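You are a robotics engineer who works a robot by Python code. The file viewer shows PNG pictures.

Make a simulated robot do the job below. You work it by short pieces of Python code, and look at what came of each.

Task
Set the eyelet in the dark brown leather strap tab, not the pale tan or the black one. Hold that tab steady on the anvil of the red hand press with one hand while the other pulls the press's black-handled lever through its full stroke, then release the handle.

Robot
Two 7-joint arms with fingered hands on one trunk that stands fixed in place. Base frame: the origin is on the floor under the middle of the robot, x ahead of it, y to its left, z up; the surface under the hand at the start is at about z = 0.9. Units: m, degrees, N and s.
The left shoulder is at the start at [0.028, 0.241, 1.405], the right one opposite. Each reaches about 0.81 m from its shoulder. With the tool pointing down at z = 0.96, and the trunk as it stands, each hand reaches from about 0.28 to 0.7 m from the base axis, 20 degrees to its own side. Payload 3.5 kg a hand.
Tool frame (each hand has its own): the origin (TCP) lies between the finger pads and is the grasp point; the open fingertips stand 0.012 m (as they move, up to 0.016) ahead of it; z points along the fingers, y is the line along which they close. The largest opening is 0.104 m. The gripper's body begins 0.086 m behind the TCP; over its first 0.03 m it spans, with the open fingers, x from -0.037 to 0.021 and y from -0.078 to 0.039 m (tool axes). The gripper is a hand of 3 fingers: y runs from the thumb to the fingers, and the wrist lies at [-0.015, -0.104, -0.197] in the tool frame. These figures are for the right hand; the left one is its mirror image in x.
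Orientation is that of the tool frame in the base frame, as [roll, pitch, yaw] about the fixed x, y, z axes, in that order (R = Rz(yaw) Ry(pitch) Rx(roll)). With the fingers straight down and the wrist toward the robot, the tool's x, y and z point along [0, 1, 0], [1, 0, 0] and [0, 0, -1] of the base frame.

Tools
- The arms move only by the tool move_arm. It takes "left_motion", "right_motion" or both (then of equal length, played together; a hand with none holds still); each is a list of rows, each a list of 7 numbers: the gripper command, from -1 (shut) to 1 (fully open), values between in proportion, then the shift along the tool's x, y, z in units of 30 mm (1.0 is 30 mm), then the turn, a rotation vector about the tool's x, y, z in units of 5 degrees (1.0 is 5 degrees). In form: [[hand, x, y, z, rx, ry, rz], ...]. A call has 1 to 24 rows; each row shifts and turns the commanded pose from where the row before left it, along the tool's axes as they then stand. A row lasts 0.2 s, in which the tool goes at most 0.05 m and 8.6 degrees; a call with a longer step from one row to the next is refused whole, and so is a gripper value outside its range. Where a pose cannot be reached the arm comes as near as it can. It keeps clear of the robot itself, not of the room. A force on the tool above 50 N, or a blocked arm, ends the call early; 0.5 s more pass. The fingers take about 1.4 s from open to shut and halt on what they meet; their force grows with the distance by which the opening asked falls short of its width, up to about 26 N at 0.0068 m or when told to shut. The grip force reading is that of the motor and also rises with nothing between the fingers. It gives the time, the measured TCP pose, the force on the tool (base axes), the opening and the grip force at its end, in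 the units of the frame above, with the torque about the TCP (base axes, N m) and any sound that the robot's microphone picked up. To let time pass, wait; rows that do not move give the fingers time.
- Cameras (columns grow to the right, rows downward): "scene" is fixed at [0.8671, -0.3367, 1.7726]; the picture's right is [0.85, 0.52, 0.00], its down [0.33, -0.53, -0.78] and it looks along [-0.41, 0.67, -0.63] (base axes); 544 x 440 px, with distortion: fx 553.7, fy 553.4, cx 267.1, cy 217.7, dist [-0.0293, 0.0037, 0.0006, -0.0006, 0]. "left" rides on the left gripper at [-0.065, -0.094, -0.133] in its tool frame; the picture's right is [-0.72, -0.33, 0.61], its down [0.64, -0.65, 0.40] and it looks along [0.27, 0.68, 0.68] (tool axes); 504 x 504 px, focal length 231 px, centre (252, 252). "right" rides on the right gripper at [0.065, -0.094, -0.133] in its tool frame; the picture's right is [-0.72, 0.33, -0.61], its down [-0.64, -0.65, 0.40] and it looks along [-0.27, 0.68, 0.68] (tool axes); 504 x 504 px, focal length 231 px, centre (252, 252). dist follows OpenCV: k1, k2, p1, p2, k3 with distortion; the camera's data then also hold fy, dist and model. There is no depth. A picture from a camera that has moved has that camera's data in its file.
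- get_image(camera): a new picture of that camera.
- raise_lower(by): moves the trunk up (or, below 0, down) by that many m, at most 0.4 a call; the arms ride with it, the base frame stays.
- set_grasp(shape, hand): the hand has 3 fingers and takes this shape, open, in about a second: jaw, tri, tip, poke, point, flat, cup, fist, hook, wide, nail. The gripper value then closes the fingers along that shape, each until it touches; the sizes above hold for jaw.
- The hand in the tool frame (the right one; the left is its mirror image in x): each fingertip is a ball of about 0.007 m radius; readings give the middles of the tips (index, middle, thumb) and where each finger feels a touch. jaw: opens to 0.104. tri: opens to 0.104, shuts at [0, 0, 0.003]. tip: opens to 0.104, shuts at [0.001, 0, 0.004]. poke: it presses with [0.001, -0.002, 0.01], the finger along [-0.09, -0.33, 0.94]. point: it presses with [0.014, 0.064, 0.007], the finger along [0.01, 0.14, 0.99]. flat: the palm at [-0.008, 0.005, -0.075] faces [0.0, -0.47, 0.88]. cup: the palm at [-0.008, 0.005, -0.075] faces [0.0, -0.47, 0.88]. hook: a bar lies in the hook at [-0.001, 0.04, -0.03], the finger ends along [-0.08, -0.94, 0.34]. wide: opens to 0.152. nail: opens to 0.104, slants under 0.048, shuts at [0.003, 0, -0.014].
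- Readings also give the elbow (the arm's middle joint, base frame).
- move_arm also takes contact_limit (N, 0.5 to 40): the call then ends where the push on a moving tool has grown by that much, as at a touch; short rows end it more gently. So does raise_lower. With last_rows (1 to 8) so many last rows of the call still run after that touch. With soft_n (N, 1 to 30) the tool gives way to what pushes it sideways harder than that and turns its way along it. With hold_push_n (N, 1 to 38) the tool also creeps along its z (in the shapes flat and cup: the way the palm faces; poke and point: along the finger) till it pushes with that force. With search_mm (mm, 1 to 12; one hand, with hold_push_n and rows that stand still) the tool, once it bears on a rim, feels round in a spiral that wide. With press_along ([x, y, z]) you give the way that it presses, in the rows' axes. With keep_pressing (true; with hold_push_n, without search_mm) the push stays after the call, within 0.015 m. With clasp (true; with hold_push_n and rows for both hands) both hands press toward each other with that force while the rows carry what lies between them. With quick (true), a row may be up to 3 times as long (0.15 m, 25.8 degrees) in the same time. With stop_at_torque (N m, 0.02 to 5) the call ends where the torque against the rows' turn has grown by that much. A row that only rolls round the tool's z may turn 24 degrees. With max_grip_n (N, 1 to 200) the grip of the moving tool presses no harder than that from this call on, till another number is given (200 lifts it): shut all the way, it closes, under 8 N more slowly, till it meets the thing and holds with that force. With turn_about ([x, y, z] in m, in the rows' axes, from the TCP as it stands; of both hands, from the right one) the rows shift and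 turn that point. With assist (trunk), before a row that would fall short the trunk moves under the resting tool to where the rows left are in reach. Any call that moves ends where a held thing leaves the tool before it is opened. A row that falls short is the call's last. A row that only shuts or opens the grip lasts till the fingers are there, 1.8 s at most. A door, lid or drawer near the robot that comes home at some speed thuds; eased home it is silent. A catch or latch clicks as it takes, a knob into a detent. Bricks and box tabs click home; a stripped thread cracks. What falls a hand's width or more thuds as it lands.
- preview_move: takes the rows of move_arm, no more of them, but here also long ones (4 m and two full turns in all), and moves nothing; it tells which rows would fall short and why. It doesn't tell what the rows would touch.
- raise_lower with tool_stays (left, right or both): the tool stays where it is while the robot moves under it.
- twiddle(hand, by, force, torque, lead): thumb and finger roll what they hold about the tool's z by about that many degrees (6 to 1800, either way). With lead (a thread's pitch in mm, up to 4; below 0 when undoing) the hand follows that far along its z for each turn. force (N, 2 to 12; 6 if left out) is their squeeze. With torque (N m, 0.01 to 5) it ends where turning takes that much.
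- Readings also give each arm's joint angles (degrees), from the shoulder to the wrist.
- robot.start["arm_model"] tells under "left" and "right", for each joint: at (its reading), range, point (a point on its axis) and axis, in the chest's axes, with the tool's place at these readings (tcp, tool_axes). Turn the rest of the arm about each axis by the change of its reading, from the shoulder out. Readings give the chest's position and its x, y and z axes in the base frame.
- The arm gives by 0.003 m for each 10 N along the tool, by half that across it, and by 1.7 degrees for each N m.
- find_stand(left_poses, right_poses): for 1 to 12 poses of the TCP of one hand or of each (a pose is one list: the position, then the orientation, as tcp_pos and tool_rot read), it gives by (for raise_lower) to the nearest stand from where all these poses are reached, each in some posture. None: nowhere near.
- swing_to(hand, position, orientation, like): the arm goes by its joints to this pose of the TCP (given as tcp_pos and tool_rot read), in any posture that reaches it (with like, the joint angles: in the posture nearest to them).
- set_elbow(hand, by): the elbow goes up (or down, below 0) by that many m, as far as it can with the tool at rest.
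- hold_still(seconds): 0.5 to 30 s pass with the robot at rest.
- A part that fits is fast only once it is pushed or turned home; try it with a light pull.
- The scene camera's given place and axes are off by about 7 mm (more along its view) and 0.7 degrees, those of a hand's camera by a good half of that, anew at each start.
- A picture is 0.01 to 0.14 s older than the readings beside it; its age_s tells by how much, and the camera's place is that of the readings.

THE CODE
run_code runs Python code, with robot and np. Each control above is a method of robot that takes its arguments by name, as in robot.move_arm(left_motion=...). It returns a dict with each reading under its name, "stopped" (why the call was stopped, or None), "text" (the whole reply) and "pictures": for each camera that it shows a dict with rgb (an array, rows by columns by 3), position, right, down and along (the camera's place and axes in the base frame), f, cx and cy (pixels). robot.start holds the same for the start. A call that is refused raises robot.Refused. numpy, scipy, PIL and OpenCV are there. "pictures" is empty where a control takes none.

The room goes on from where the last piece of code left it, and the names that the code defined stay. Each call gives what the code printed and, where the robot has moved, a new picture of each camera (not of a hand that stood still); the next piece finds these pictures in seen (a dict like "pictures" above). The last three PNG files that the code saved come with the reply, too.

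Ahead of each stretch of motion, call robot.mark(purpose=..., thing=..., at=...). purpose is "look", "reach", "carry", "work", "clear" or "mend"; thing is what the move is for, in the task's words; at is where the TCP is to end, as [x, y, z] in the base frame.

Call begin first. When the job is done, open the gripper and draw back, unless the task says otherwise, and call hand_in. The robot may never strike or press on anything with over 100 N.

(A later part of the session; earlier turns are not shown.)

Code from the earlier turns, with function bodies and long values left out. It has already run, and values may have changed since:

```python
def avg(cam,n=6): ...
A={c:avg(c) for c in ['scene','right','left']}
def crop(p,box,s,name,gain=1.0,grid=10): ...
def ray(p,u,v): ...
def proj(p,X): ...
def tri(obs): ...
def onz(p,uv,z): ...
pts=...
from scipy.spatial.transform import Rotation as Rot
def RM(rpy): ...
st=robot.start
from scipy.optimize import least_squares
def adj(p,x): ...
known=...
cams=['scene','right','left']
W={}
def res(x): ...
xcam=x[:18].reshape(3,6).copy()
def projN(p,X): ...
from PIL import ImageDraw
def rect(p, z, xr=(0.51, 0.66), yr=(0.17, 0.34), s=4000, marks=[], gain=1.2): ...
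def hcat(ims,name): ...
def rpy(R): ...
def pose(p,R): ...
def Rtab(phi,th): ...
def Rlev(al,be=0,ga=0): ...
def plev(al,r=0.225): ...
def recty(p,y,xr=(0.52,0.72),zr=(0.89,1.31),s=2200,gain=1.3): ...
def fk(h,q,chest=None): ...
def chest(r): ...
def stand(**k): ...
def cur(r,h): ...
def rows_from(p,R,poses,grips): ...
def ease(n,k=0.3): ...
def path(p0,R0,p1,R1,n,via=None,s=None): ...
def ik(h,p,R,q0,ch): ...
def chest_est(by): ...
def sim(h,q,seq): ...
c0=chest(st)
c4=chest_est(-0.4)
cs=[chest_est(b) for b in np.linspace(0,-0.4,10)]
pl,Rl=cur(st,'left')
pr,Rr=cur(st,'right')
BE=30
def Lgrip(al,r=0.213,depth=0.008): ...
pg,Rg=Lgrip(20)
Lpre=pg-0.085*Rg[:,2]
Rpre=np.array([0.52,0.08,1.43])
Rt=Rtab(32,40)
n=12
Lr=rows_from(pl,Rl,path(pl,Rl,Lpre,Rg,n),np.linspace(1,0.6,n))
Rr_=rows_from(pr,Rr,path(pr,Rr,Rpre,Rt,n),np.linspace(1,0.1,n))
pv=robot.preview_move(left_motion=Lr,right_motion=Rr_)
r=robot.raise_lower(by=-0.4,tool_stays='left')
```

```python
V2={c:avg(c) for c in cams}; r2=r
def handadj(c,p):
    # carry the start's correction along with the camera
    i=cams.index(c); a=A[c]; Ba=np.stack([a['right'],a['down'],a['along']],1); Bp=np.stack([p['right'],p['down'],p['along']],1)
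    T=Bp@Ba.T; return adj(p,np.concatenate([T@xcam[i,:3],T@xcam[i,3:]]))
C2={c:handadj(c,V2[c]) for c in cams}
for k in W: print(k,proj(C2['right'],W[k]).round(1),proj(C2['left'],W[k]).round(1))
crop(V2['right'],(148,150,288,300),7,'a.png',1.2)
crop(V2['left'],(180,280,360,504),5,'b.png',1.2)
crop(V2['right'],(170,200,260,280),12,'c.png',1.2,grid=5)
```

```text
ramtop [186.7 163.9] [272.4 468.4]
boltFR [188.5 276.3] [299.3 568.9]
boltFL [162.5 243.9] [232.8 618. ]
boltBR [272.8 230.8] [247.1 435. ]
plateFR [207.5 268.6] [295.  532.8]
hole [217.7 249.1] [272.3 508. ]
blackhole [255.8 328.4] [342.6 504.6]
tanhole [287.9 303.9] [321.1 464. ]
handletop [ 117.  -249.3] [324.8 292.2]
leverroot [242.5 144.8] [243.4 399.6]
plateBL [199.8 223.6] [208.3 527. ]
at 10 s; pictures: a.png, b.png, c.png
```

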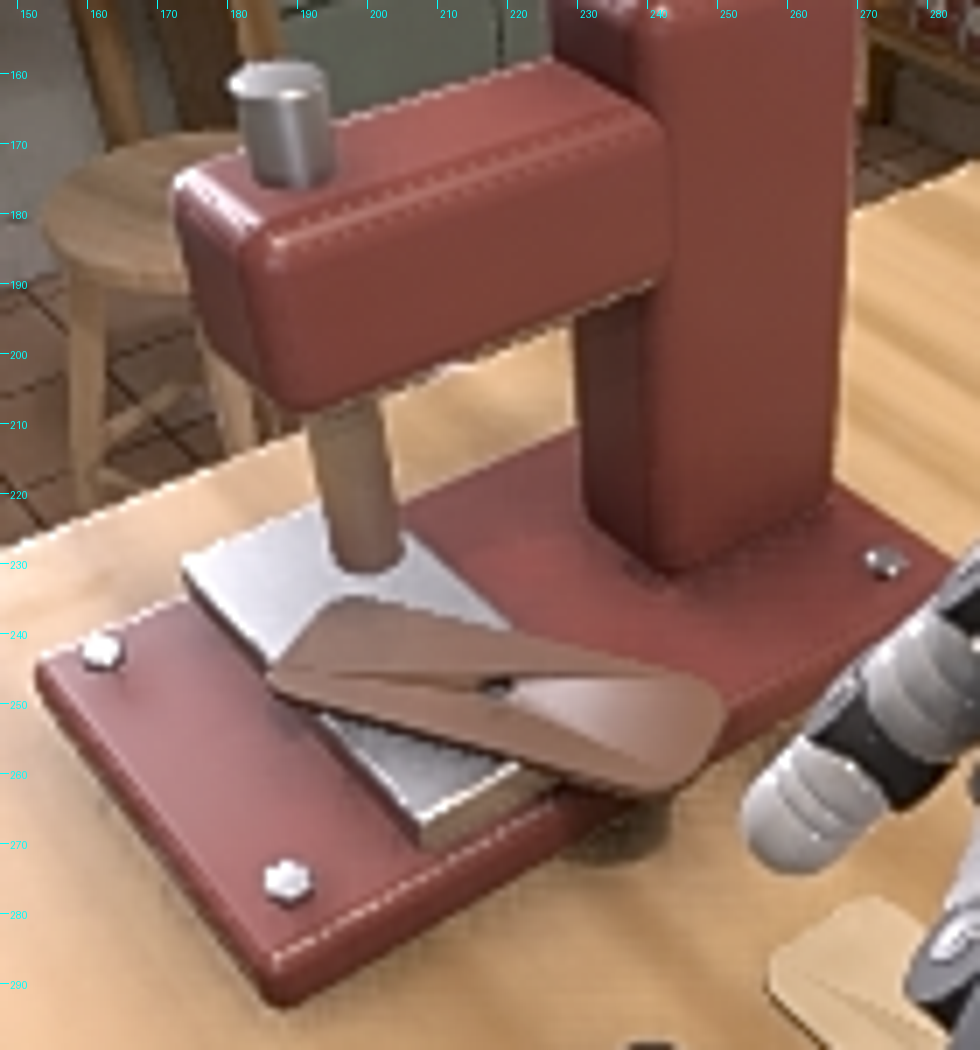

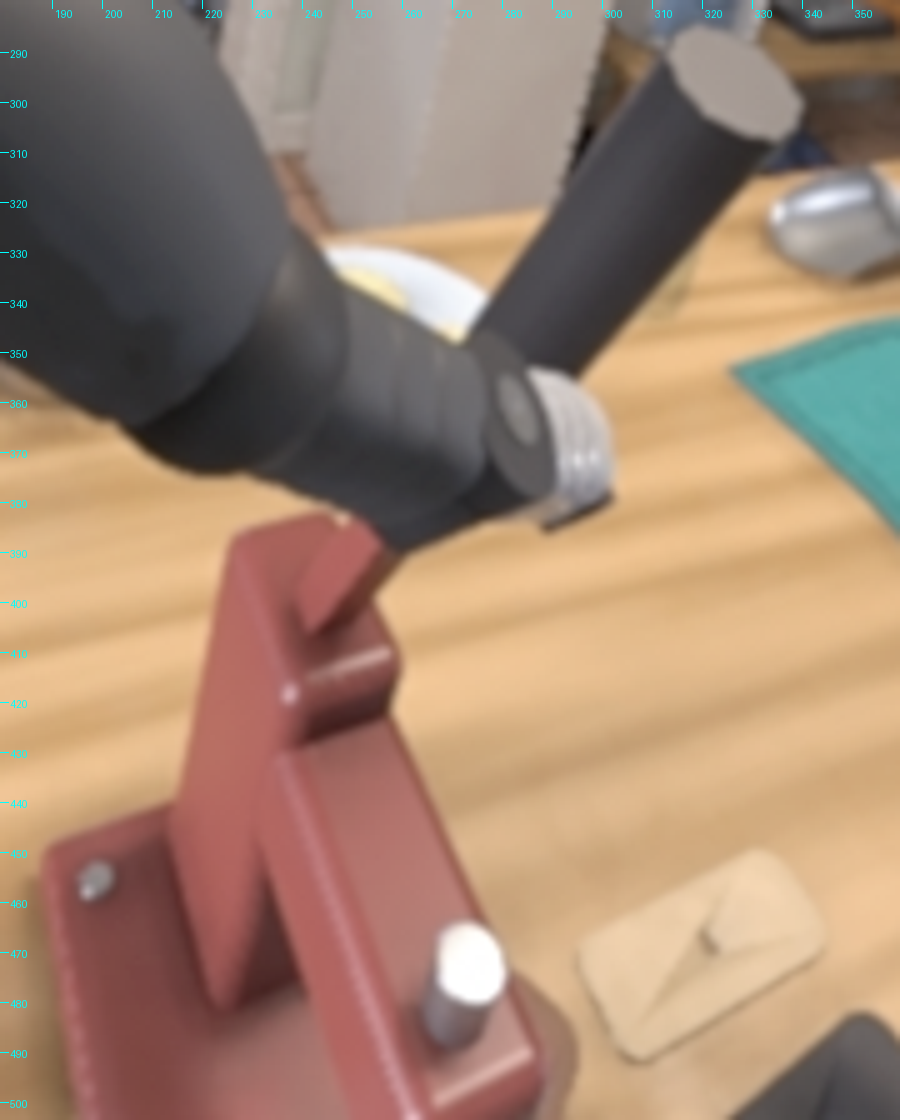

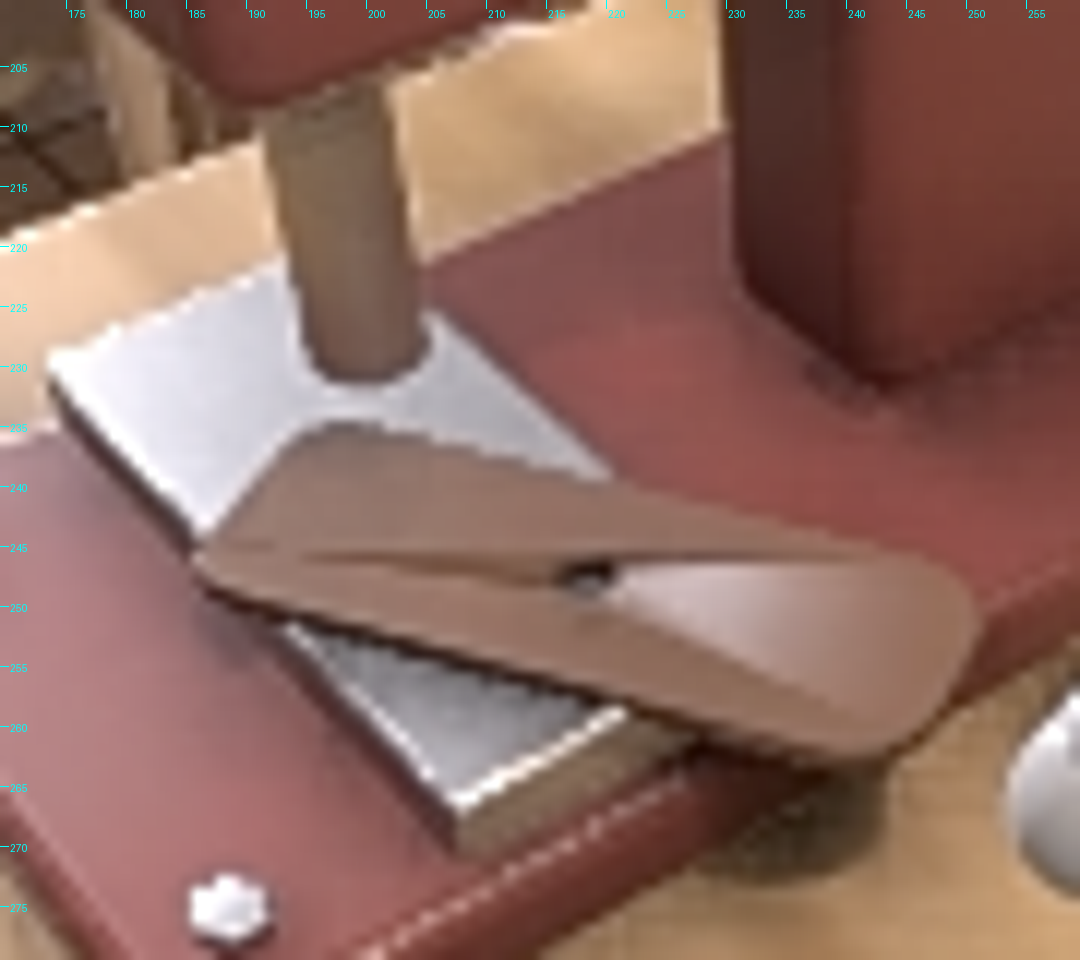

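```python
def tips(r,h):
    p,R=cur(r,h); return np.array([p+R@np.array(t) for t in r[h+'_fingertips']])
def circ(im,p,X,rad,box,s,col=(0,255,0)):
    d=ImageDraw.Draw(im); v=X-p['position']; n=v/np.linalg.norm(v); a=np.cross(n,[0,0,1.]); a/=np.linalg.norm(a); b=np.cross(n,a)
    t=np.linspace(0,2*np.pi,40); uv=projN(p,X+rad*(np.outer(np.cos(t),a)+np.outer(np.sin(t),b)))
    d.line([tuple((q-box[:2]+.5)*s) for q in uv],fill=col)
def show(p,box,s,name,balls=[],lines=[],gain=1.2,grid=10):
    im=crop(p,box,s,name,gain,grid); box=np.array(box); d=ImageDraw.Draw(im)
    for X in balls: circ(im,p,X,0.007,box,s)
    for L in lines: d.line([tuple((q-box[:2]+.5)*s) for q in projN(p,np.array(L))],fill=(0,255,0))
    im.save(name)
show(C2['right'],(205,230,315,380),7,'a.png',balls=tips(r2,'right'))
show(C2['left'],(360,390,504,504),7,'b.png',balls=tips(r2,'right'))
show(C2['scene'],(300,100,400,190),9,'c.png',balls=tips(r2,'left'))
```

```text
at 10 s; pictures: a.png, b.png, c.png
```

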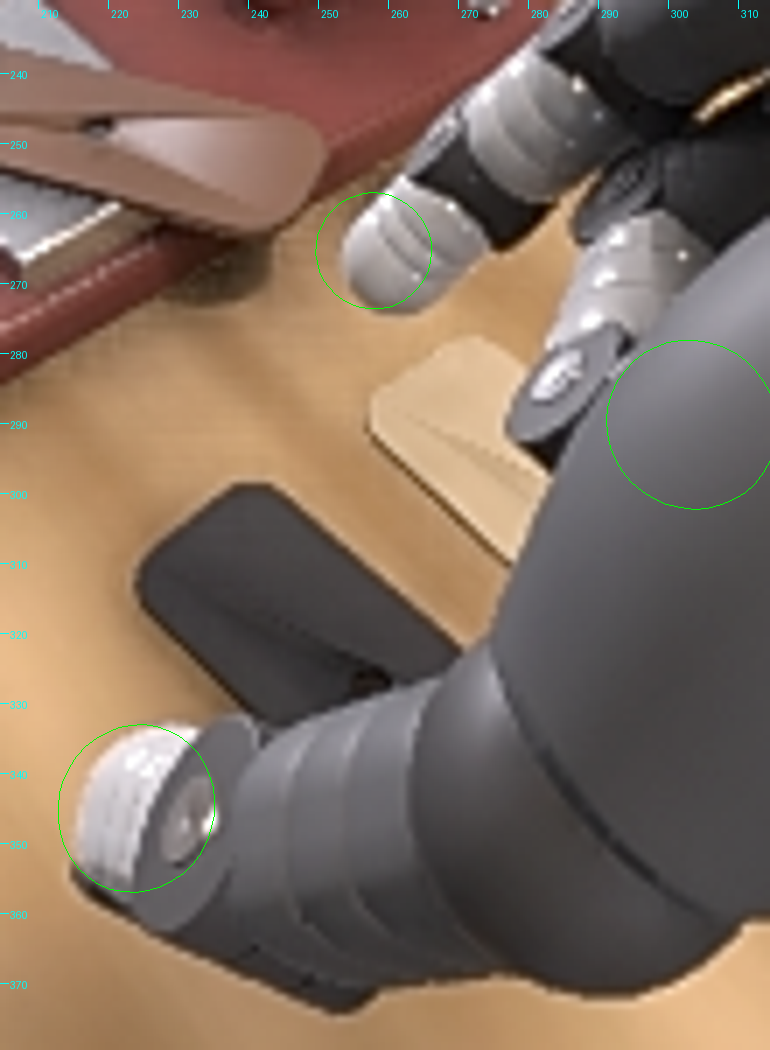

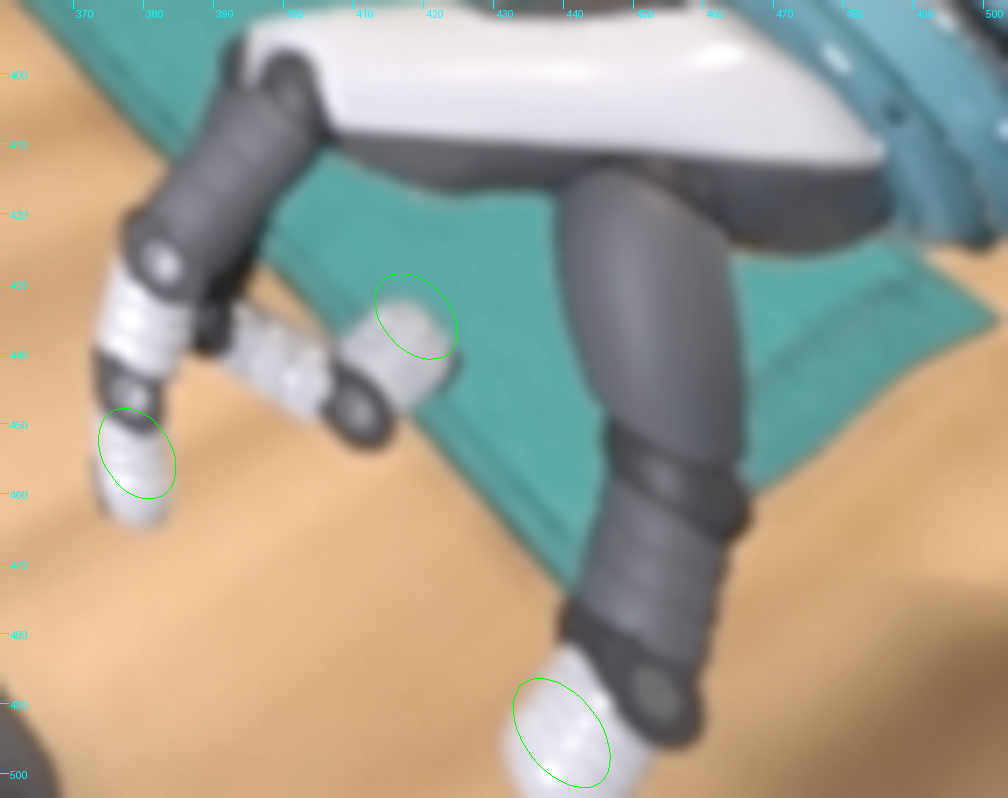

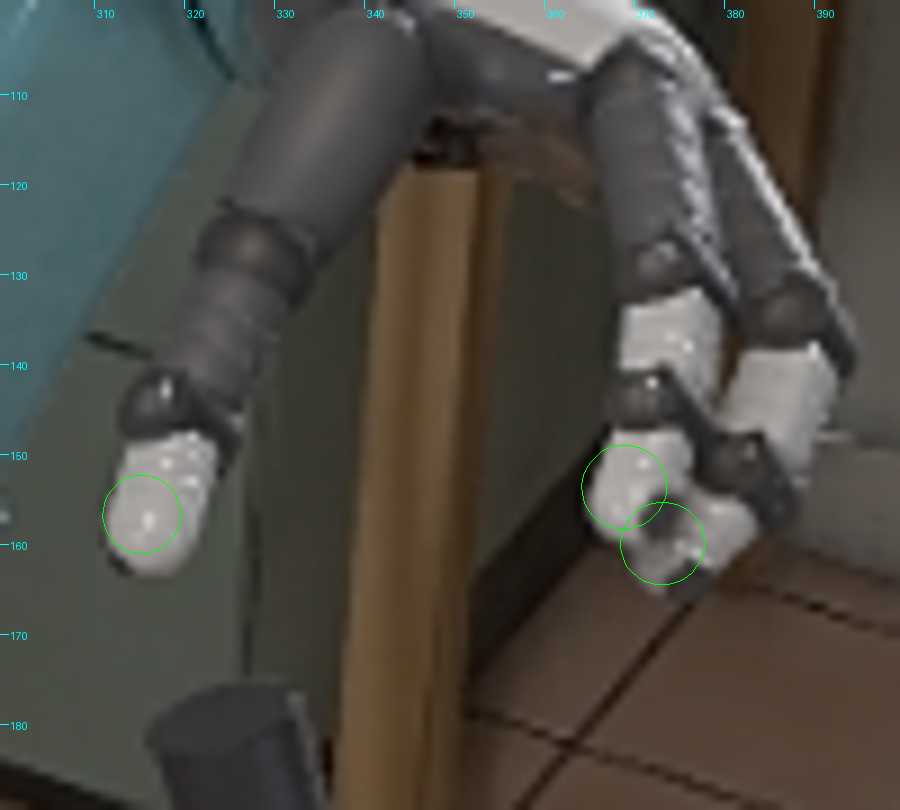

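```python
views={'S':('scene',A['scene']),'R0':('right',A['right']),'L0':('left',A['left']),'R2':('right',V2['right']),'L2':('left',V2['left'])}
key={'scene':'S','right':'R0','left':'L0'}
obs={k:{key[c]:uv for c,uv in v.items()} for k,v in pts.items() if k!='leverroot'}
for k,uv in {'ramtop':(187.4,160.9),'boltFR':(188.6,274.9),'boltFL':(162.1,242.5),'boltBR':(273.9,229.6),'plateFR':(207.6,266.8),'hole':(218.4,247.7),'blackhole':(257,327)}.items(): obs[k]['R2']=uv
obs['plateFL']={'R2':(173.5,229.5),'L0':(354.9,300.3)}
obs['boltBL']={'L2':(198.7,455.5),'L0':(285+445/10-.5,190+735/10-.5)}
for k,uv in {'ramtop':(273.5,471.9),'handletop':(326.5,296.5),'tanhole':(321.9,467.5)}.items(): obs[k]['L2']=uv
tr,tl=tips(r2,'right'),tips(r2,'left')
anch=[('S',Y,uv,1.2) for Y,uv in known]+[('S',tl[2],(315.8,158),1),('S',tl[0],(369.5,154.5),1),('R2',tr[0],(261,266.3),1.2),('R2',tr[2],(226.5,345),2),('L2',tr[0],(378.5,458.5),1.5),('L2',tr[1],(418,438.5),1.5)]
def mk(v,m,e):
    c,p=views[v]; B=np.stack([p['right'],p['down'],p['along']],1)
    return adj(p,np.concatenate([B@m[:3]+e[:3],B@m[3:]+e[3:]]))
def ba():
    vs=list(views); ns=list(obs); nv=len(vs)
    def un(x):
        M={c:x[6*i:6*i+6] for i,c in enumerate(cams)}
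        Cv={v:mk(v,M[views[v][0]],x[18+6*i:24+6*i]) for i,v in enumerate(vs)}
        X={k:x[18+6*nv+3*j:21+6*nv+3*j] for j,k in enumerate(ns)}
        return M,Cv,X
    def f(x):
        M,Cv,X=un(x); r=[]
        for c in cams:
            s=(0.007,0.7) if c=='scene' else (0.003,0.3); r+=list(M[c][:3]/s[0])+list(M[c][3:]/s[1])
        for i in range(nv): r+=list(x[18+6*i:21+6*i]/0.0005)+list(x[21+6*i:24+6*i]/0.1)
        for k in ns:
            for v,uv in obs[k].items(): r+=list((proj(Cv[v],X[k])-uv)/0.5)
        for v,Y,uv,s in anch: r+=list((proj(Cv[v],Y)-uv)/s)
        r+=[(X['boltFR'][2]-X[k][2])/.0004 for k in ['boltFL','boltBR','boltBL']]+[(X['blackhole'][2]-X['tanhole'][2])/.001,(X['plateFR'][2]-X['plateFL'][2])/.0005]
        return np.array(r)
    x0=np.concatenate([np.zeros(18+6*nv)]+[tri([(views[v][1],uv) for v,uv in obs[k].items()])[0] for k in ns])
    s=least_squares(f,x0,loss='soft_l1'); M,Cv,X=un(s.x)
    for k in ns: print(k,X[k].round(4),{v:(proj(Cv[v],X[k])-uv).round(1).tolist() for v,uv in obs[k].items()})
    print([(v,(proj(Cv[v],Y)-uv).round(1).tolist()) for v,Y,uv,_ in anch]); print({c:M[c].round(4) for c in cams},s.cost)
    return M,Cv,X
M,Cv,W=ba()
o,d=ray(Cv['R2'],200,228.3); t=((W['ramtop']-o)[:2]@d[:2])/(d[:2]@d[:2]); print('ram bottom',o+t*d)
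def tabline(c,phi,z,L=0.1,w=0.036,rc=0.01):
    a=np.array([-np.sin(np.radians(phi)),np.cos(np.radians(phi)),0]); b=np.array([a[1],-a[0],0]); P=[]
    for k,(sx,sy) in enumerate([(1,1),(-1,1),(-1,-1),(1,-1)]):
        for t in np.radians(np.linspace(90*k,90*k+90,6)):
            P.append(np.array([c[0],c[1],z])+b*(sx*(w/2-rc)+rc*np.cos(t))+a*(sy*(L/2-rc)+rc*np.sin(t)))
    return P+[P[0]]
hcat([rect(Cv[v],W['hole'][2],marks=[W['ramtop'],W['hole']]+tabline(W['hole'],32,0)[::3]) for v in ['S','R0','R2']],'a.png')
```

```text
ramtop [0.575  0.2701 1.056 ] {'S': [0.0, 0.1], 'R0': [0.1, -0.1], 'L0': [-0.1, -0.1], 'R2': [-0.0, 0.0], 'L2': [0.1, 0.1]}
boltFR [0.5251 0.2253 0.921 ] {'S': [-0.1, 0.1], 'R0': [-0.0, 0.1], 'L0': [-0.2, 0.1], 'R2': [0.1, 0.0]}
boltFL [0.5249 0.3148 0.921 ] {'S': [0.0, -0.0], 'L0': [0.2, 0.2], 'R2': [0.1, -0.1]}
boltBR [0.6896 0.2253 0.9209] {'S': [-0.0, -0.1], 'R0': [0.2, 0.1], 'L0': [-0.0, -0.0], 'R2': [-0.1, -0.1]}
plateFR [0.5513 0.2151 0.9286] {'S': [-0.1, -0.3], 'R0': [0.0, -0.0], 'L0': [0.0, -0.0], 'R2': [0.1, 0.0]}
hole [0.5826 0.2348 0.9334] {'S': [0.0, 0.3], 'R0': [-0.3, -0.3], 'L0': [0.4, -0.2], 'R2': [-0.0, -0.1]}
blackhole [0.5549 0.1103 0.9041] {'S': [-0.0, -0.3], 'R0': [0.2, -0.3], 'L0': [0.2, -0.2], 'R2': [-0.1, 0.0]}
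tanhole [0.61   0.1089 0.9048] {'S': [0.1, 0.3], 'R0': [-0.3, 0.7], 'L0': [-0.1, 0.2], 'L2': [-0.1, -0.1]}
handletop [0.581  0.2699 1.2852] {'S': [-0.3, 0.1], 'R0': [0.1, 0.1], 'L0': [-0.1, 0.4], 'L2': [-0.1, -0.2]}
plateFL [0.5507 0.3237 0.9287] {'R2': [-0.0, 0.3], 'L0': [-0.3, -0.1]}
boltBL [0.6901 0.3159 0.921 ] {'L2': [0.0, -0.0], 'L0': [-0.1, 0.1]}
[('S', [0.5, 0.7]), ('S', [-0.1, -0.3]), ('S', [-0.3, -0.1]), ('S', [0.7, 0.5]), ('S', [0.3, -0.8]), ('S', [0.4, -0.6]), ('R2', [-0.7, -0.5]), ('R2', [0.4, 1.4]), ('L2', [0.1, -0.0]), ('L2', [0.8, 0.1])]
{'scene': array([-0.0036,  0.0139,  0.0061, -0.408 , -0.5543,  0.3287]), 'right': array([-0.0036,  0.0003,  0.0045, -0.0641, -0.0365,  0.1473]), 'left': array([-0.0007, -0.0032,  0.0037, -0.0809,  0.0495, -0.2557])} 12.513173754182118
ram bottom [0.57470279 0.2702091  0.95258039]
at 10 s; pictures: a.png
```

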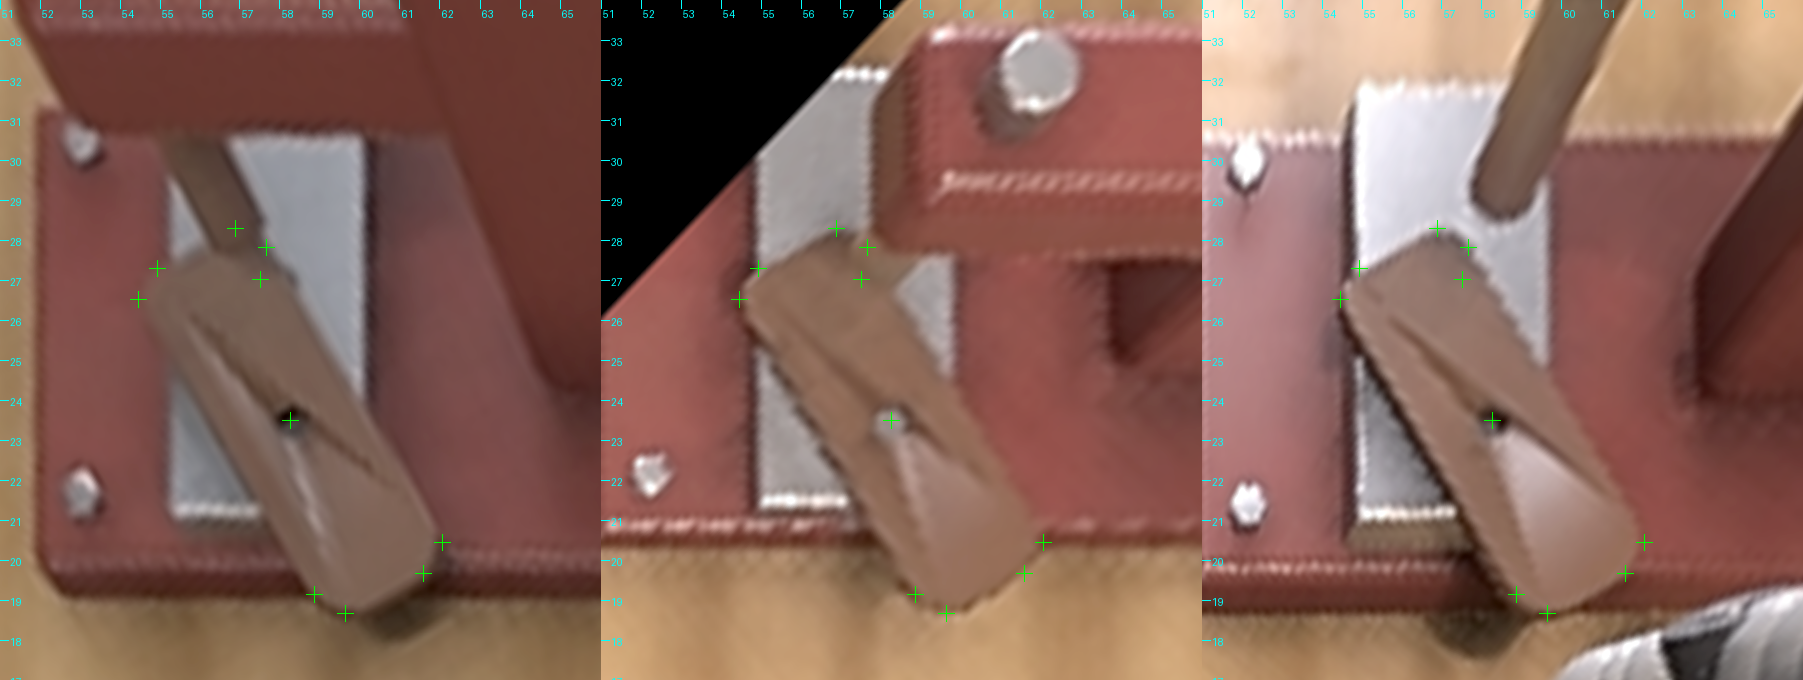

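```python
TH=45; off=np.array([-0.0003,-0.0012,0.0037])
def avec(phi): return np.array([-np.sin(np.radians(phi)),np.cos(np.radians(phi)),0])
def Tpose(c,phi,z,s=0.034):
    R=Rtab(phi,TH); m=np.array([c[0],c[1],z])-s*avec(phi); return m-R@off,R
ph,Rh=Tpose(W['hole'],32,0.955,0.040)
p,R=cur(r,'right'); n=7
rows=rows_from(p,R,path(p,R,ph,Rh,n,via=(p+ph)/2+[0.01,0.015,0.02]),[0.1]*n)
pv=robot.preview_move(right_motion=rows); print(pv['text'])
if 'every row is in reach' in pv['text']:
    robot.mark(purpose='reach',thing='dark brown leather strap tab',at=[float(v) for v in Tpose(W['hole'],32,0.9345)[0]])
    r=robot.move_arm(right_motion=rows); print(r['text'],ph)
    V3={c:avg(c,4) for c in ['right','scene']}; r3=r
    views['R3']=('right',V3['right']); c3=mk('R3',M['right'],np.zeros(6))
    show(c3,(120,180,320,380),5,'a.png',balls=tips(r,'right'),lines=[tabline(W['hole'],32,W['hole'][2])])
    for k in W: print(k,proj(c3,W[k]).round(1))
```

```text
every row is in reach
right fingertips at the last pose, as now bent (base frame): [[0.634, 0.22, 0.953], [0.624, 0.164, 0.983], [0.573, 0.181, 0.954]]
t: 12.2
left_tcp_pos: [0.5801, 0.3408, 1.2866]
left_tool_rot: [144.1, 54.2, 59.4]
left_wrist_force: [0.7, -0.2, 0.1]
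left_moment: [0.03, 0.02, 0.0]
left_width: 0.0828
left_grip_force: 0.1
left_shape: jaw
left_fingertips: [[-0.0062, 0.0483, 0.0035], [0.011, 0.0481, 0.0039], [0.0, -0.0507, 0.0025]]
left_joint angles: [127.9, 49.0, -28.3, 58.3, 98.9, -88.7, 34.1]
left_elbow: [0.3317, 0.4599, 1.0867]
right_tcp_pos: [0.6061, 0.1981, 0.9563]
right_tool_rot: [-179.8, -45.0, 122.1]
right_wrist_force: [0.7, 0.2, 0.3]
right_moment: [-0.05, -0.04, -0.02]
right_width: 0.0564
right_grip_force: 0.0
right_shape: tip
right_fingertips: [[-0.0001, 0.0347, 0.0044], [-0.0095, -0.005, -0.047], [-0.0003, -0.0358, 0.0032]]
right_joint angles: [106.0, -3.6, -62.7, 60.2, -92.4, 58.1, -138.7]
right_elbow: [0.4392, -0.1992, 0.9904]
right joints allow a turn about the tool's z of: [50.0, -20.0]
trunk travel left (down, up): [-0.1, 0.654]
chest position: [0.1224, 0.0, 1.0045]
chest axes: [[0.9403, 0.0, -0.3404], [0.0, 1.0, 0.0], [0.3404, 0.0, 0.9403]] [0.60610768 0.19943926 0.95782843]
ramtop [115.9 145.3]
boltFR [148.7 364.8]
boltFL [116.6 293.3]
boltBR [300.3 259.3]
plateFR [183.6 347.8]
hole [205.2 304. ]
blackhole [286.6 505.8]
tanhole [349.4 428.8]
handletop [1228.1 2766.4]
plateFL [136.4 270. ]
boltBL [247.8 223.3]
at 12 s; pictures: scene, right, a.png
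```

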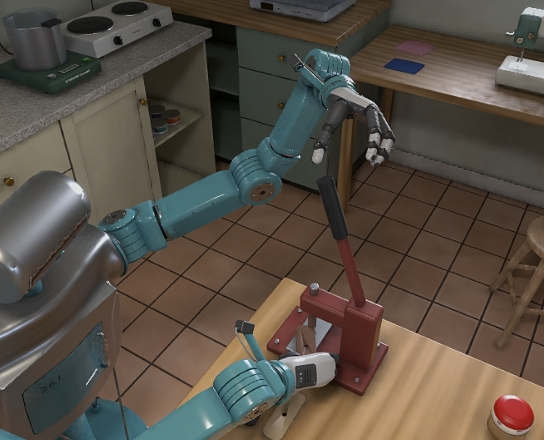

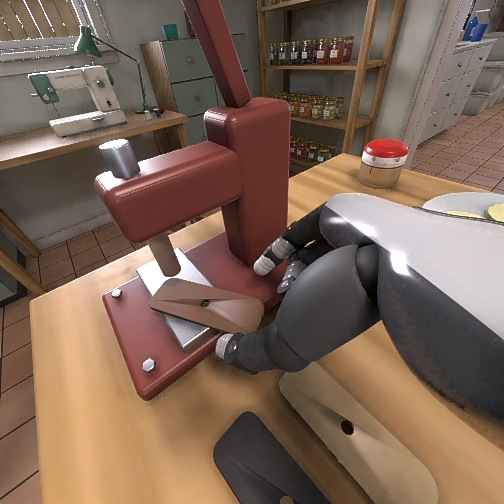

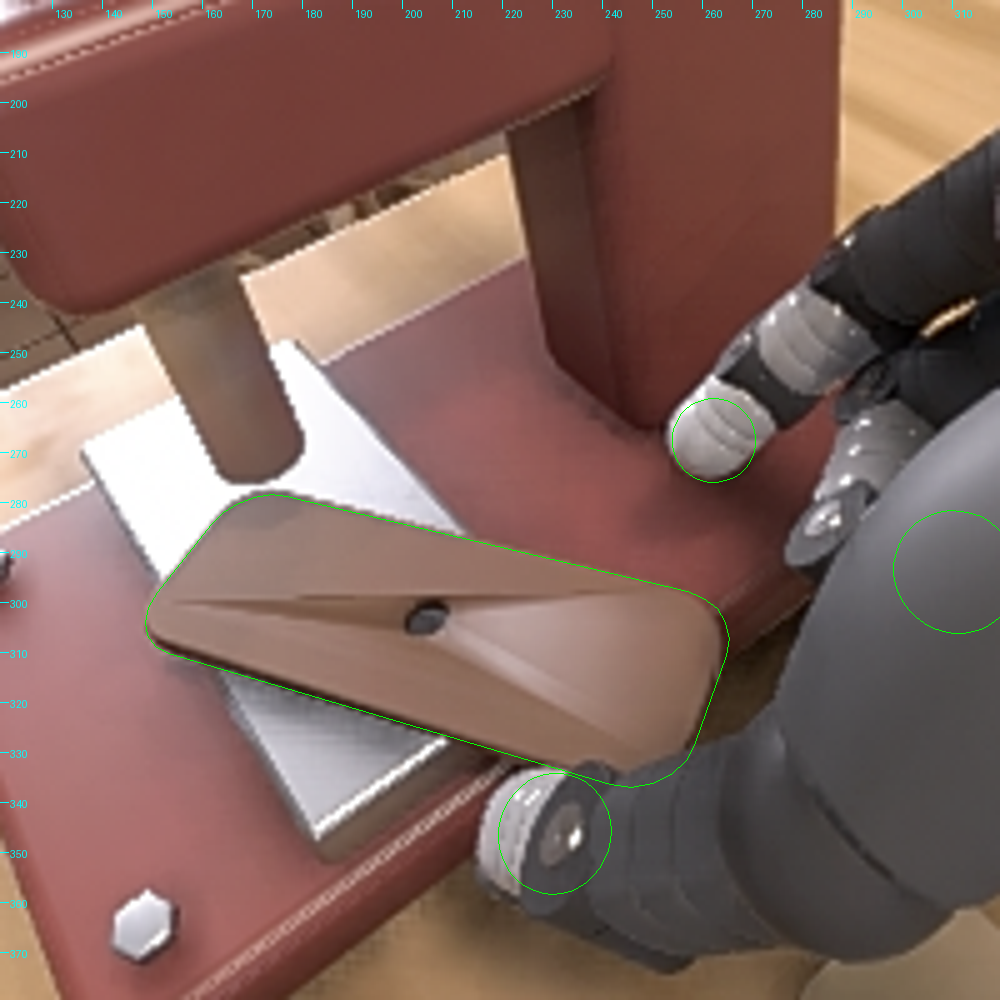

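```python
for k,uv in {'boltFR':(148.3,363.9),'plateFR':(182.7,346.7),'plateFL':(136.1,269.1),'hole':(204.7,302.7),'tanhole':(347.7,427.2)}.items(): obs[k]['R3']=uv
M,Cv,W=ba()
pgr,Rh=Tpose(W['hole'],32,W['hole'][2]+0.0008,0.034)
cmd_p,cmd_R=ph,Rh
n=3
rows=rows_from(cmd_p,cmd_R,path(cmd_p,cmd_R,pgr,Rh,n),[0.1,0.05,0.0])
r=robot.move_arm(right_motion=rows,contact_limit=4); print(r['stopped'],r['right_tcp_pos'],pgr,r['right_wrist_force'],tips(r,'right').round(4))
```

```text
ramtop [0.575  0.2704 1.0561] {'S': [0.0, 0.1], 'R0': [0.1, -0.2], 'L0': [-0.1, -0.1], 'R2': [-0.1, 0.1], 'L2': [0.1, 0.1]}
boltFR [0.5251 0.2255 0.921 ] {'S': [-0.1, 0.1], 'R0': [0.0, 0.1], 'L0': [-0.1, 0.1], 'R2': [0.1, 0.1], 'R3': [-0.1, -0.1]}
boltFL [0.5248 0.3152 0.921 ] {'S': [0.0, -0.0], 'L0': [0.2, 0.3], 'R2': [0.2, -0.1]}
boltBR [0.6897 0.2257 0.921 ] {'S': [0.0, -0.0], 'R0': [0.2, 0.1], 'L0': [-0.0, -0.1], 'R2': [-0.2, -0.1]}
plateFR [0.5512 0.2154 0.9287] {'S': [-0.2, -0.4], 'R0': [-0.0, -0.0], 'L0': [0.1, -0.0], 'R2': [0.0, -0.0], 'R3': [0.1, 0.0]}
hole [0.5828 0.2352 0.9336] {'S': [0.1, 0.2], 'R0': [-0.3, -0.4], 'L0': [0.3, -0.2], 'R2': [-0.0, -0.2], 'R3': [-0.0, 0.2]}
blackhole [0.555  0.1106 0.904 ] {'S': [-0.1, -0.2], 'R0': [0.2, -0.3], 'L0': [0.2, -0.3], 'R2': [-0.1, -0.0]}
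tanhole [0.6099 0.1094 0.9047] {'S': [0.1, 0.2], 'R0': [-0.5, 0.7], 'L0': [-0.1, 0.2], 'L2': [-0.2, -0.1], 'R3': [0.1, 0.0]}
handletop [0.581  0.2701 1.2853] {'S': [-0.3, 0.1], 'R0': [0.1, 0.1], 'L0': [-0.1, 0.4], 'L2': [-0.1, -0.2]}
plateFL [0.5508 0.3242 0.9288] {'R2': [0.0, 0.2], 'L0': [-0.4, -0.1], 'R3': [-0.0, 0.0]}
boltBL [0.6901 0.3162 0.921 ] {'L2': [0.0, -0.0], 'L0': [-0.0, 0.1]}
[('S', [0.5, 0.8]), ('S', [-0.1, -0.3]), ('S', [-0.3, -0.1]), ('S', [0.7, 0.5]), ('S', [0.2, -0.7]), ('S', [0.4, -0.5]), ('R2', [-0.7, -0.5]), ('R2', [0.3, 1.2]), ('L2', [0.3, -0.2]), ('L2', [0.9, -0.0])]
{'scene': array([-0.0037,  0.014 ,  0.0062, -0.3918, -0.5442,  0.3078]), 'right': array([-0.0032,  0.0007,  0.0043, -0.019 , -0.0719,  0.1529]), 'left': array([-0.0007, -0.0034,  0.0037, -0.1072,  0.0323, -0.232 ])} 13.183344757559588
None [0.6023, 0.2038, 0.9354] [0.6030758  0.20496082 0.93718081] [0.6, -1.0, -0.9] [[0.6292 0.2243 0.9326]
 [0.6194 0.1673 0.9619]
 [0.573  0.1879 0.9339]]
at 14 s; pictures: scene, right
```

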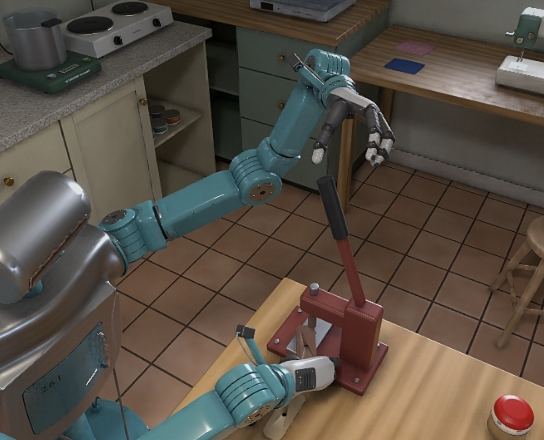

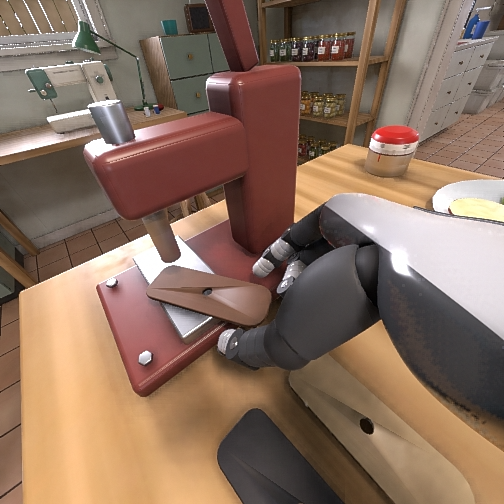

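```python
r=robot.move_arm(right_motion=[[-1,0,0,0,0,0,0]],max_grip_n=6); print(r['text'])
V4=avg('right',4); r4=r; views['R4']=('right',V4); c4_=mk('R4',M['right'],np.zeros(6))
print(tips(r,'right').round(4))
show(c4_,(120,190,320,380),5,'a.png',balls=tips(r,'right'),lines=[tabline(W['hole'],32,W['hole'][2])])
```

```text
t: 15.4
left_tcp_pos: [0.5802, 0.3405, 1.2865]
left_tool_rot: [144.1, 54.2, 59.4]
left_wrist_force: [0.2, -0.6, -0.7]
left_mean force: [0.04, -0.03, -0.1]
left_moment: [-0.01, 0.01, 0.01]
left_width: 0.0828
left_grip_force: 0.1
left_shape: jaw
left_fingertips: [[-0.0062, 0.0483, 0.0035], [0.011, 0.0481, 0.0039], [0.0, -0.0507, 0.0025]]
left_joint angles: [128.0, 48.9, -28.3, 58.3, 98.9, -88.7, 34.1]
left_elbow: [0.3317, 0.4599, 1.0867]
right_tcp_pos: [0.6023, 0.2039, 0.9354]
right_tool_rot: [-179.8, -45.0, 122.0]
right_wrist_force: [0.4, -0.3, 0.1]
right_mean force: [0.04, 0.16, 0.04]
right_moment: [0.0, 0.01, 0.01]
right_width: 0.0313
right_grip_force: 6.1
right_shape: tip
right_fingertips: [[-0.0005, 0.022, 0.0036], [-0.0092, -0.0039, -0.0517], [0.0, -0.0253, 0.0036]]
right_touch: [[0.0, 0.017, 0.0038], -, [-0.0003, -0.0188, 0.0026]]
right_joint angles: [106.8, -2.5, -69.3, 61.5, -88.6, 52.9, -137.8]
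right_elbow: [0.4448, -0.2018, 0.9928]
right joints allow a turn about the tool's z of: [50.0, -20.0]
trunk travel left (down, up): [-0.1, 0.654]
chest position: [0.1226, 0.0, 1.0042]
chest axes: [[0.9401, 0.0, -0.3408], [0.0, 1.0, 0.0], [0.3408, 0.0, 0.9401]]
[[0.6198 0.2175 0.9324]
 [0.622  0.1654 0.9655]
 [0.5795 0.1926 0.9329]]
at 15 s; pictures: scene, right, a.png
```

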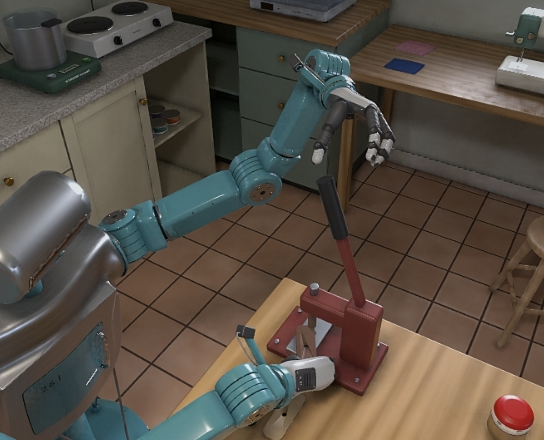

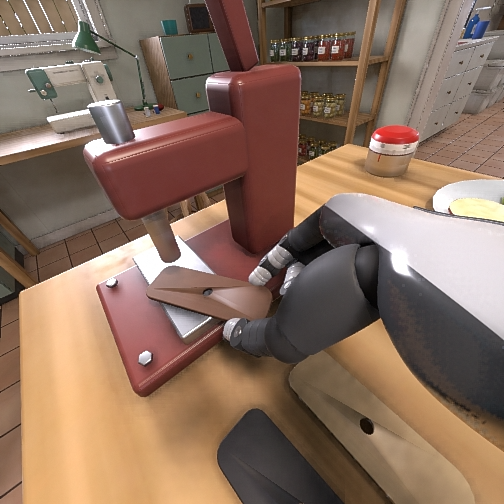

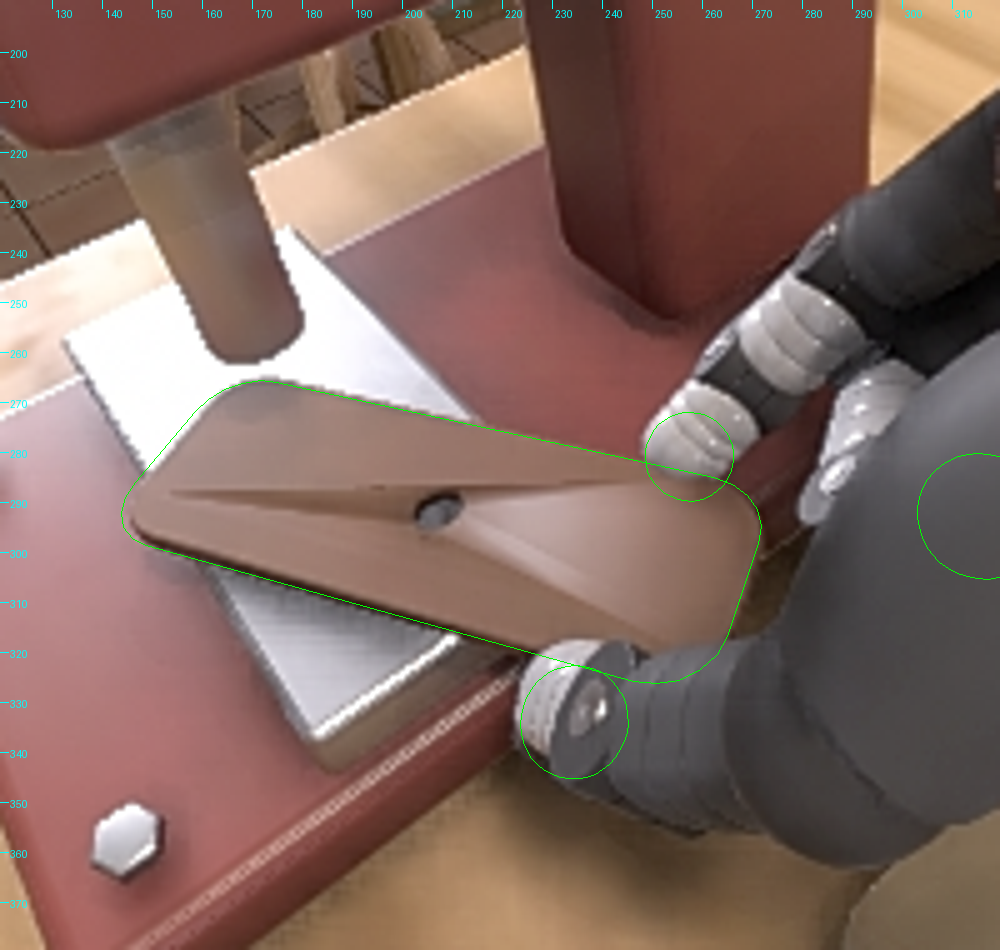

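```python
h0=onz(c4_,(120+438/5-.5,190+511/5-.5),W['hole'][2]); print(h0)
p,R=cur(r,'right'); hole_t=R.T@(h0-p)
ram=np.array([0.575,0.2703])
lift=0.0065
poses=[]
ss=np.concatenate([[0.02],0.02+0.98*ease(6)]); zs=[0.8,1,1,1,1,1,1]
for s,z in zip(ss,zs):
    Q=Rot.from_euler('z',-32*s,degrees=True).as_matrix()@R
    hc=h0+s*np.array([ram[0]-h0[0],ram[1]-h0[1],0])+[0,0,lift*z]
    poses.append((hc-Q@hole_t,Q))
rows=rows_from(p,R,poses,[-1]*len(poses))
pv=robot.preview_move(right_motion=rows); print(pv['text'])
if 'every row is in reach' in pv['text']:
    robot.mark(purpose='carry',thing='dark brown leather strap tab onto the anvil, hole under the ram',at=[float(v) for v in poses[-1][0]])
    r=robot.move_arm(right_motion=rows,contact_limit=4); print(r['text'],poses[-1][0])
    V5=avg('right',4); r5=r; views['R5']=('right',V5); c5=mk('R5',M['right'],np.zeros(6))
    print(tips(r,'right').round(4))
    show(c5,(120,180,320,380),5,'a.png',balls=tips(r,'right'),lines=[tabline(ram,0,W['hole'][2]),[[*ram,0.9336],[*ram,0.9526]]])
```

```text
[0.58362134 0.23455212 0.93355238]
every row is in reach
right fingertips at the last pose, as now bent (base frame): [[0.597, 0.238, 0.939], [0.571, 0.192, 0.972], [0.55, 0.237, 0.94]]
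t: 17.3
left_tcp_pos: [0.5796, 0.3407, 1.2869]
left_tool_rot: [144.1, 54.3, 59.3]
left_wrist_force: [0.2, -0.5, 0.4]
left_moment: [0.03, 0.0, 0.02]
left_width: 0.0828
left_grip_force: 0.1
left_shape: jaw
left_fingertips: [[-0.0062, 0.0483, 0.0035], [0.011, 0.0481, 0.0039], [0.0, -0.0507, 0.0025]]
left_joint angles: [127.8, 49.0, -28.3, 58.4, 98.9, -88.7, 34.1]
left_elbow: [0.3317, 0.4599, 1.0867]
right_tcp_pos: [0.5891, 0.219, 0.9421]
right_tool_rot: [-179.8, -45.0, 106.1]
right_wrist_force: [-0.4, 0.5, 0.5]
right_moment: [0.03, 0.02, 0.02]
right_width: 0.0309
right_grip_force: 5.8
right_shape: tip
right_fingertips: [[0.0007, 0.0209, 0.0037], [-0.0092, -0.003, -0.0585], [0.0, -0.0253, 0.0036]]
right_touch: [[0.0007, 0.0168, 0.0042], -, [-0.0025, -0.0196, 0.0051]]
right_joint angles: [114.7, 0.9, -82.4, 77.6, -107.3, 46.2, -96.2]
right_elbow: [0.4423, -0.2185, 1.028]
right joints allow a turn about the tool's z of: [60.0, -30.0]
trunk travel left (down, up): [-0.1, 0.654]
chest position: [0.122, 0.0001, 1.0049]
chest axes: [[0.9405, 0.0, -0.3397], [0.0, 1.0, -0.0001], [0.3397, 0.0001, 0.9405]]
stopped in row 5 (right hand): the force on the tool changed by as much as was asked; the commanded pose now lies on the row's line, as far along as the tool got [0.57459725 0.23440734 0.9419    ]
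[[0.6083 0.2278 0.9399]
 [0.5997 0.1722 0.977 ]
 [0.5641 0.2144 0.9396]]
at 17 s; pictures: scene, right, a.png
```

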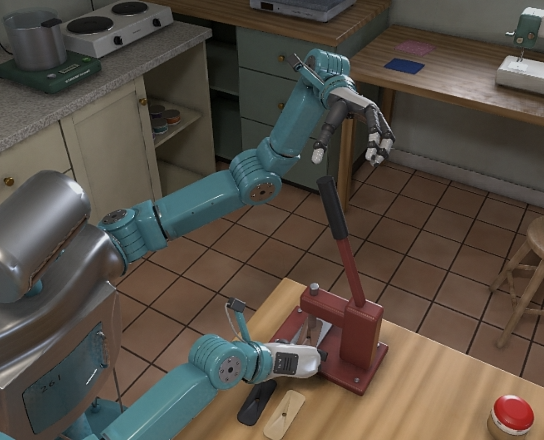

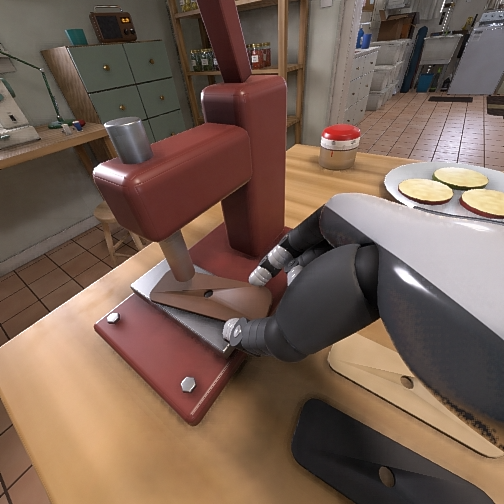

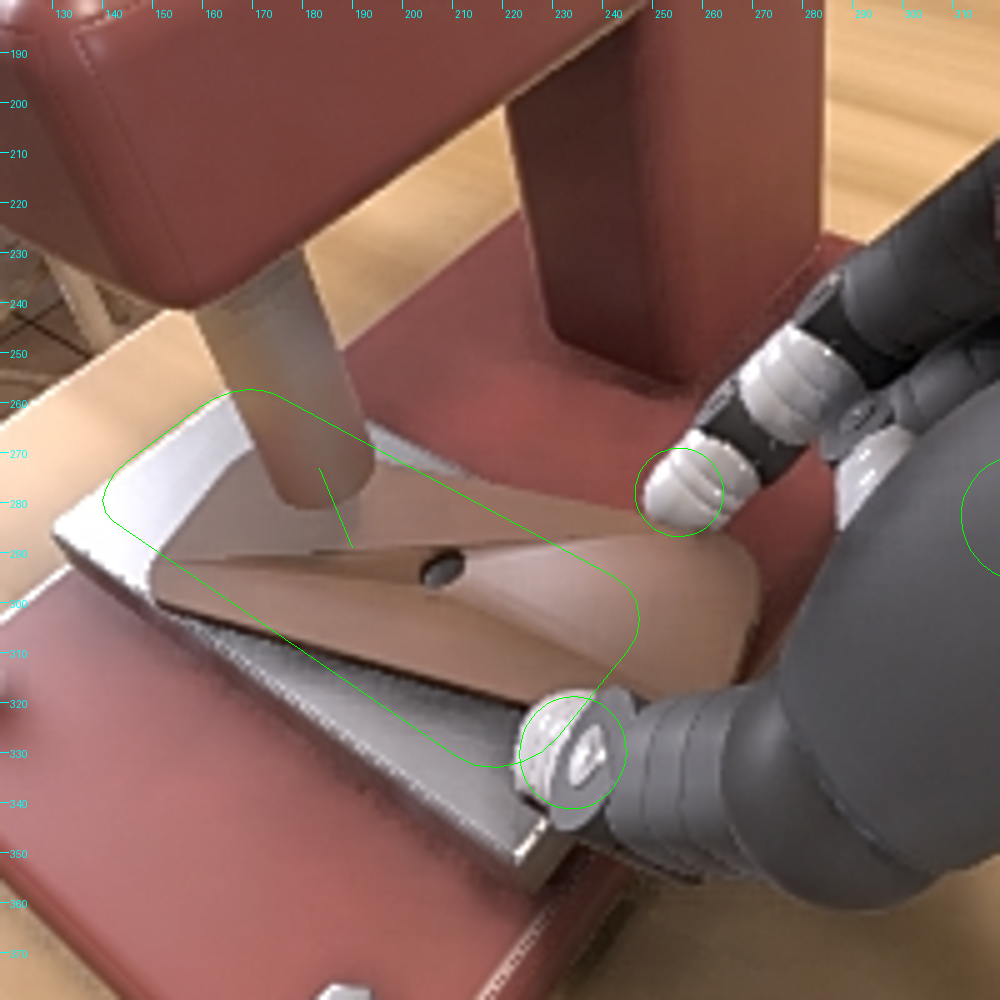

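```python
anv=[[0.550,0.215,0.9293],[0.600,0.215,0.9293],[0.600,0.325,0.9293],[0.550,0.325,0.9293],[0.550,0.215,0.9293]]
show(c5,(200,300,290,380),11,'a.png',balls=tips(r,'right'),lines=[anv],gain=1.4)
S5=avg('scene',4)
show(Cv['S']|{'rgb':S5['rgb']},(250,300,350,400),10,'b.png',balls=tips(r,'right'),lines=[anv],gain=1.4)
p,R=cur(r,'right')
for t in r['right_touch']:
    print(t, None if t is None or isinstance(t,str) else (p+R@np.array(t)).round(4))
p4,R4=cur(r4,'right')
for t in r4['right_touch']:
    print(t, None if t is None or isinstance(t,str) else (p4+R4@np.array(t)).round(4))
```

```text
[0.0007, 0.0168, 0.0042] [0.6043 0.227  0.9396]
None None
[-0.0025, -0.0196, 0.0051] [0.5698 0.2153 0.9368]
[0.0, 0.017, 0.0038] [0.6153 0.2152 0.9327]
None None
[-0.0003, -0.0188, 0.0026] [0.5855 0.1953 0.9334]
at 17 s; pictures: a.png, b.png
```

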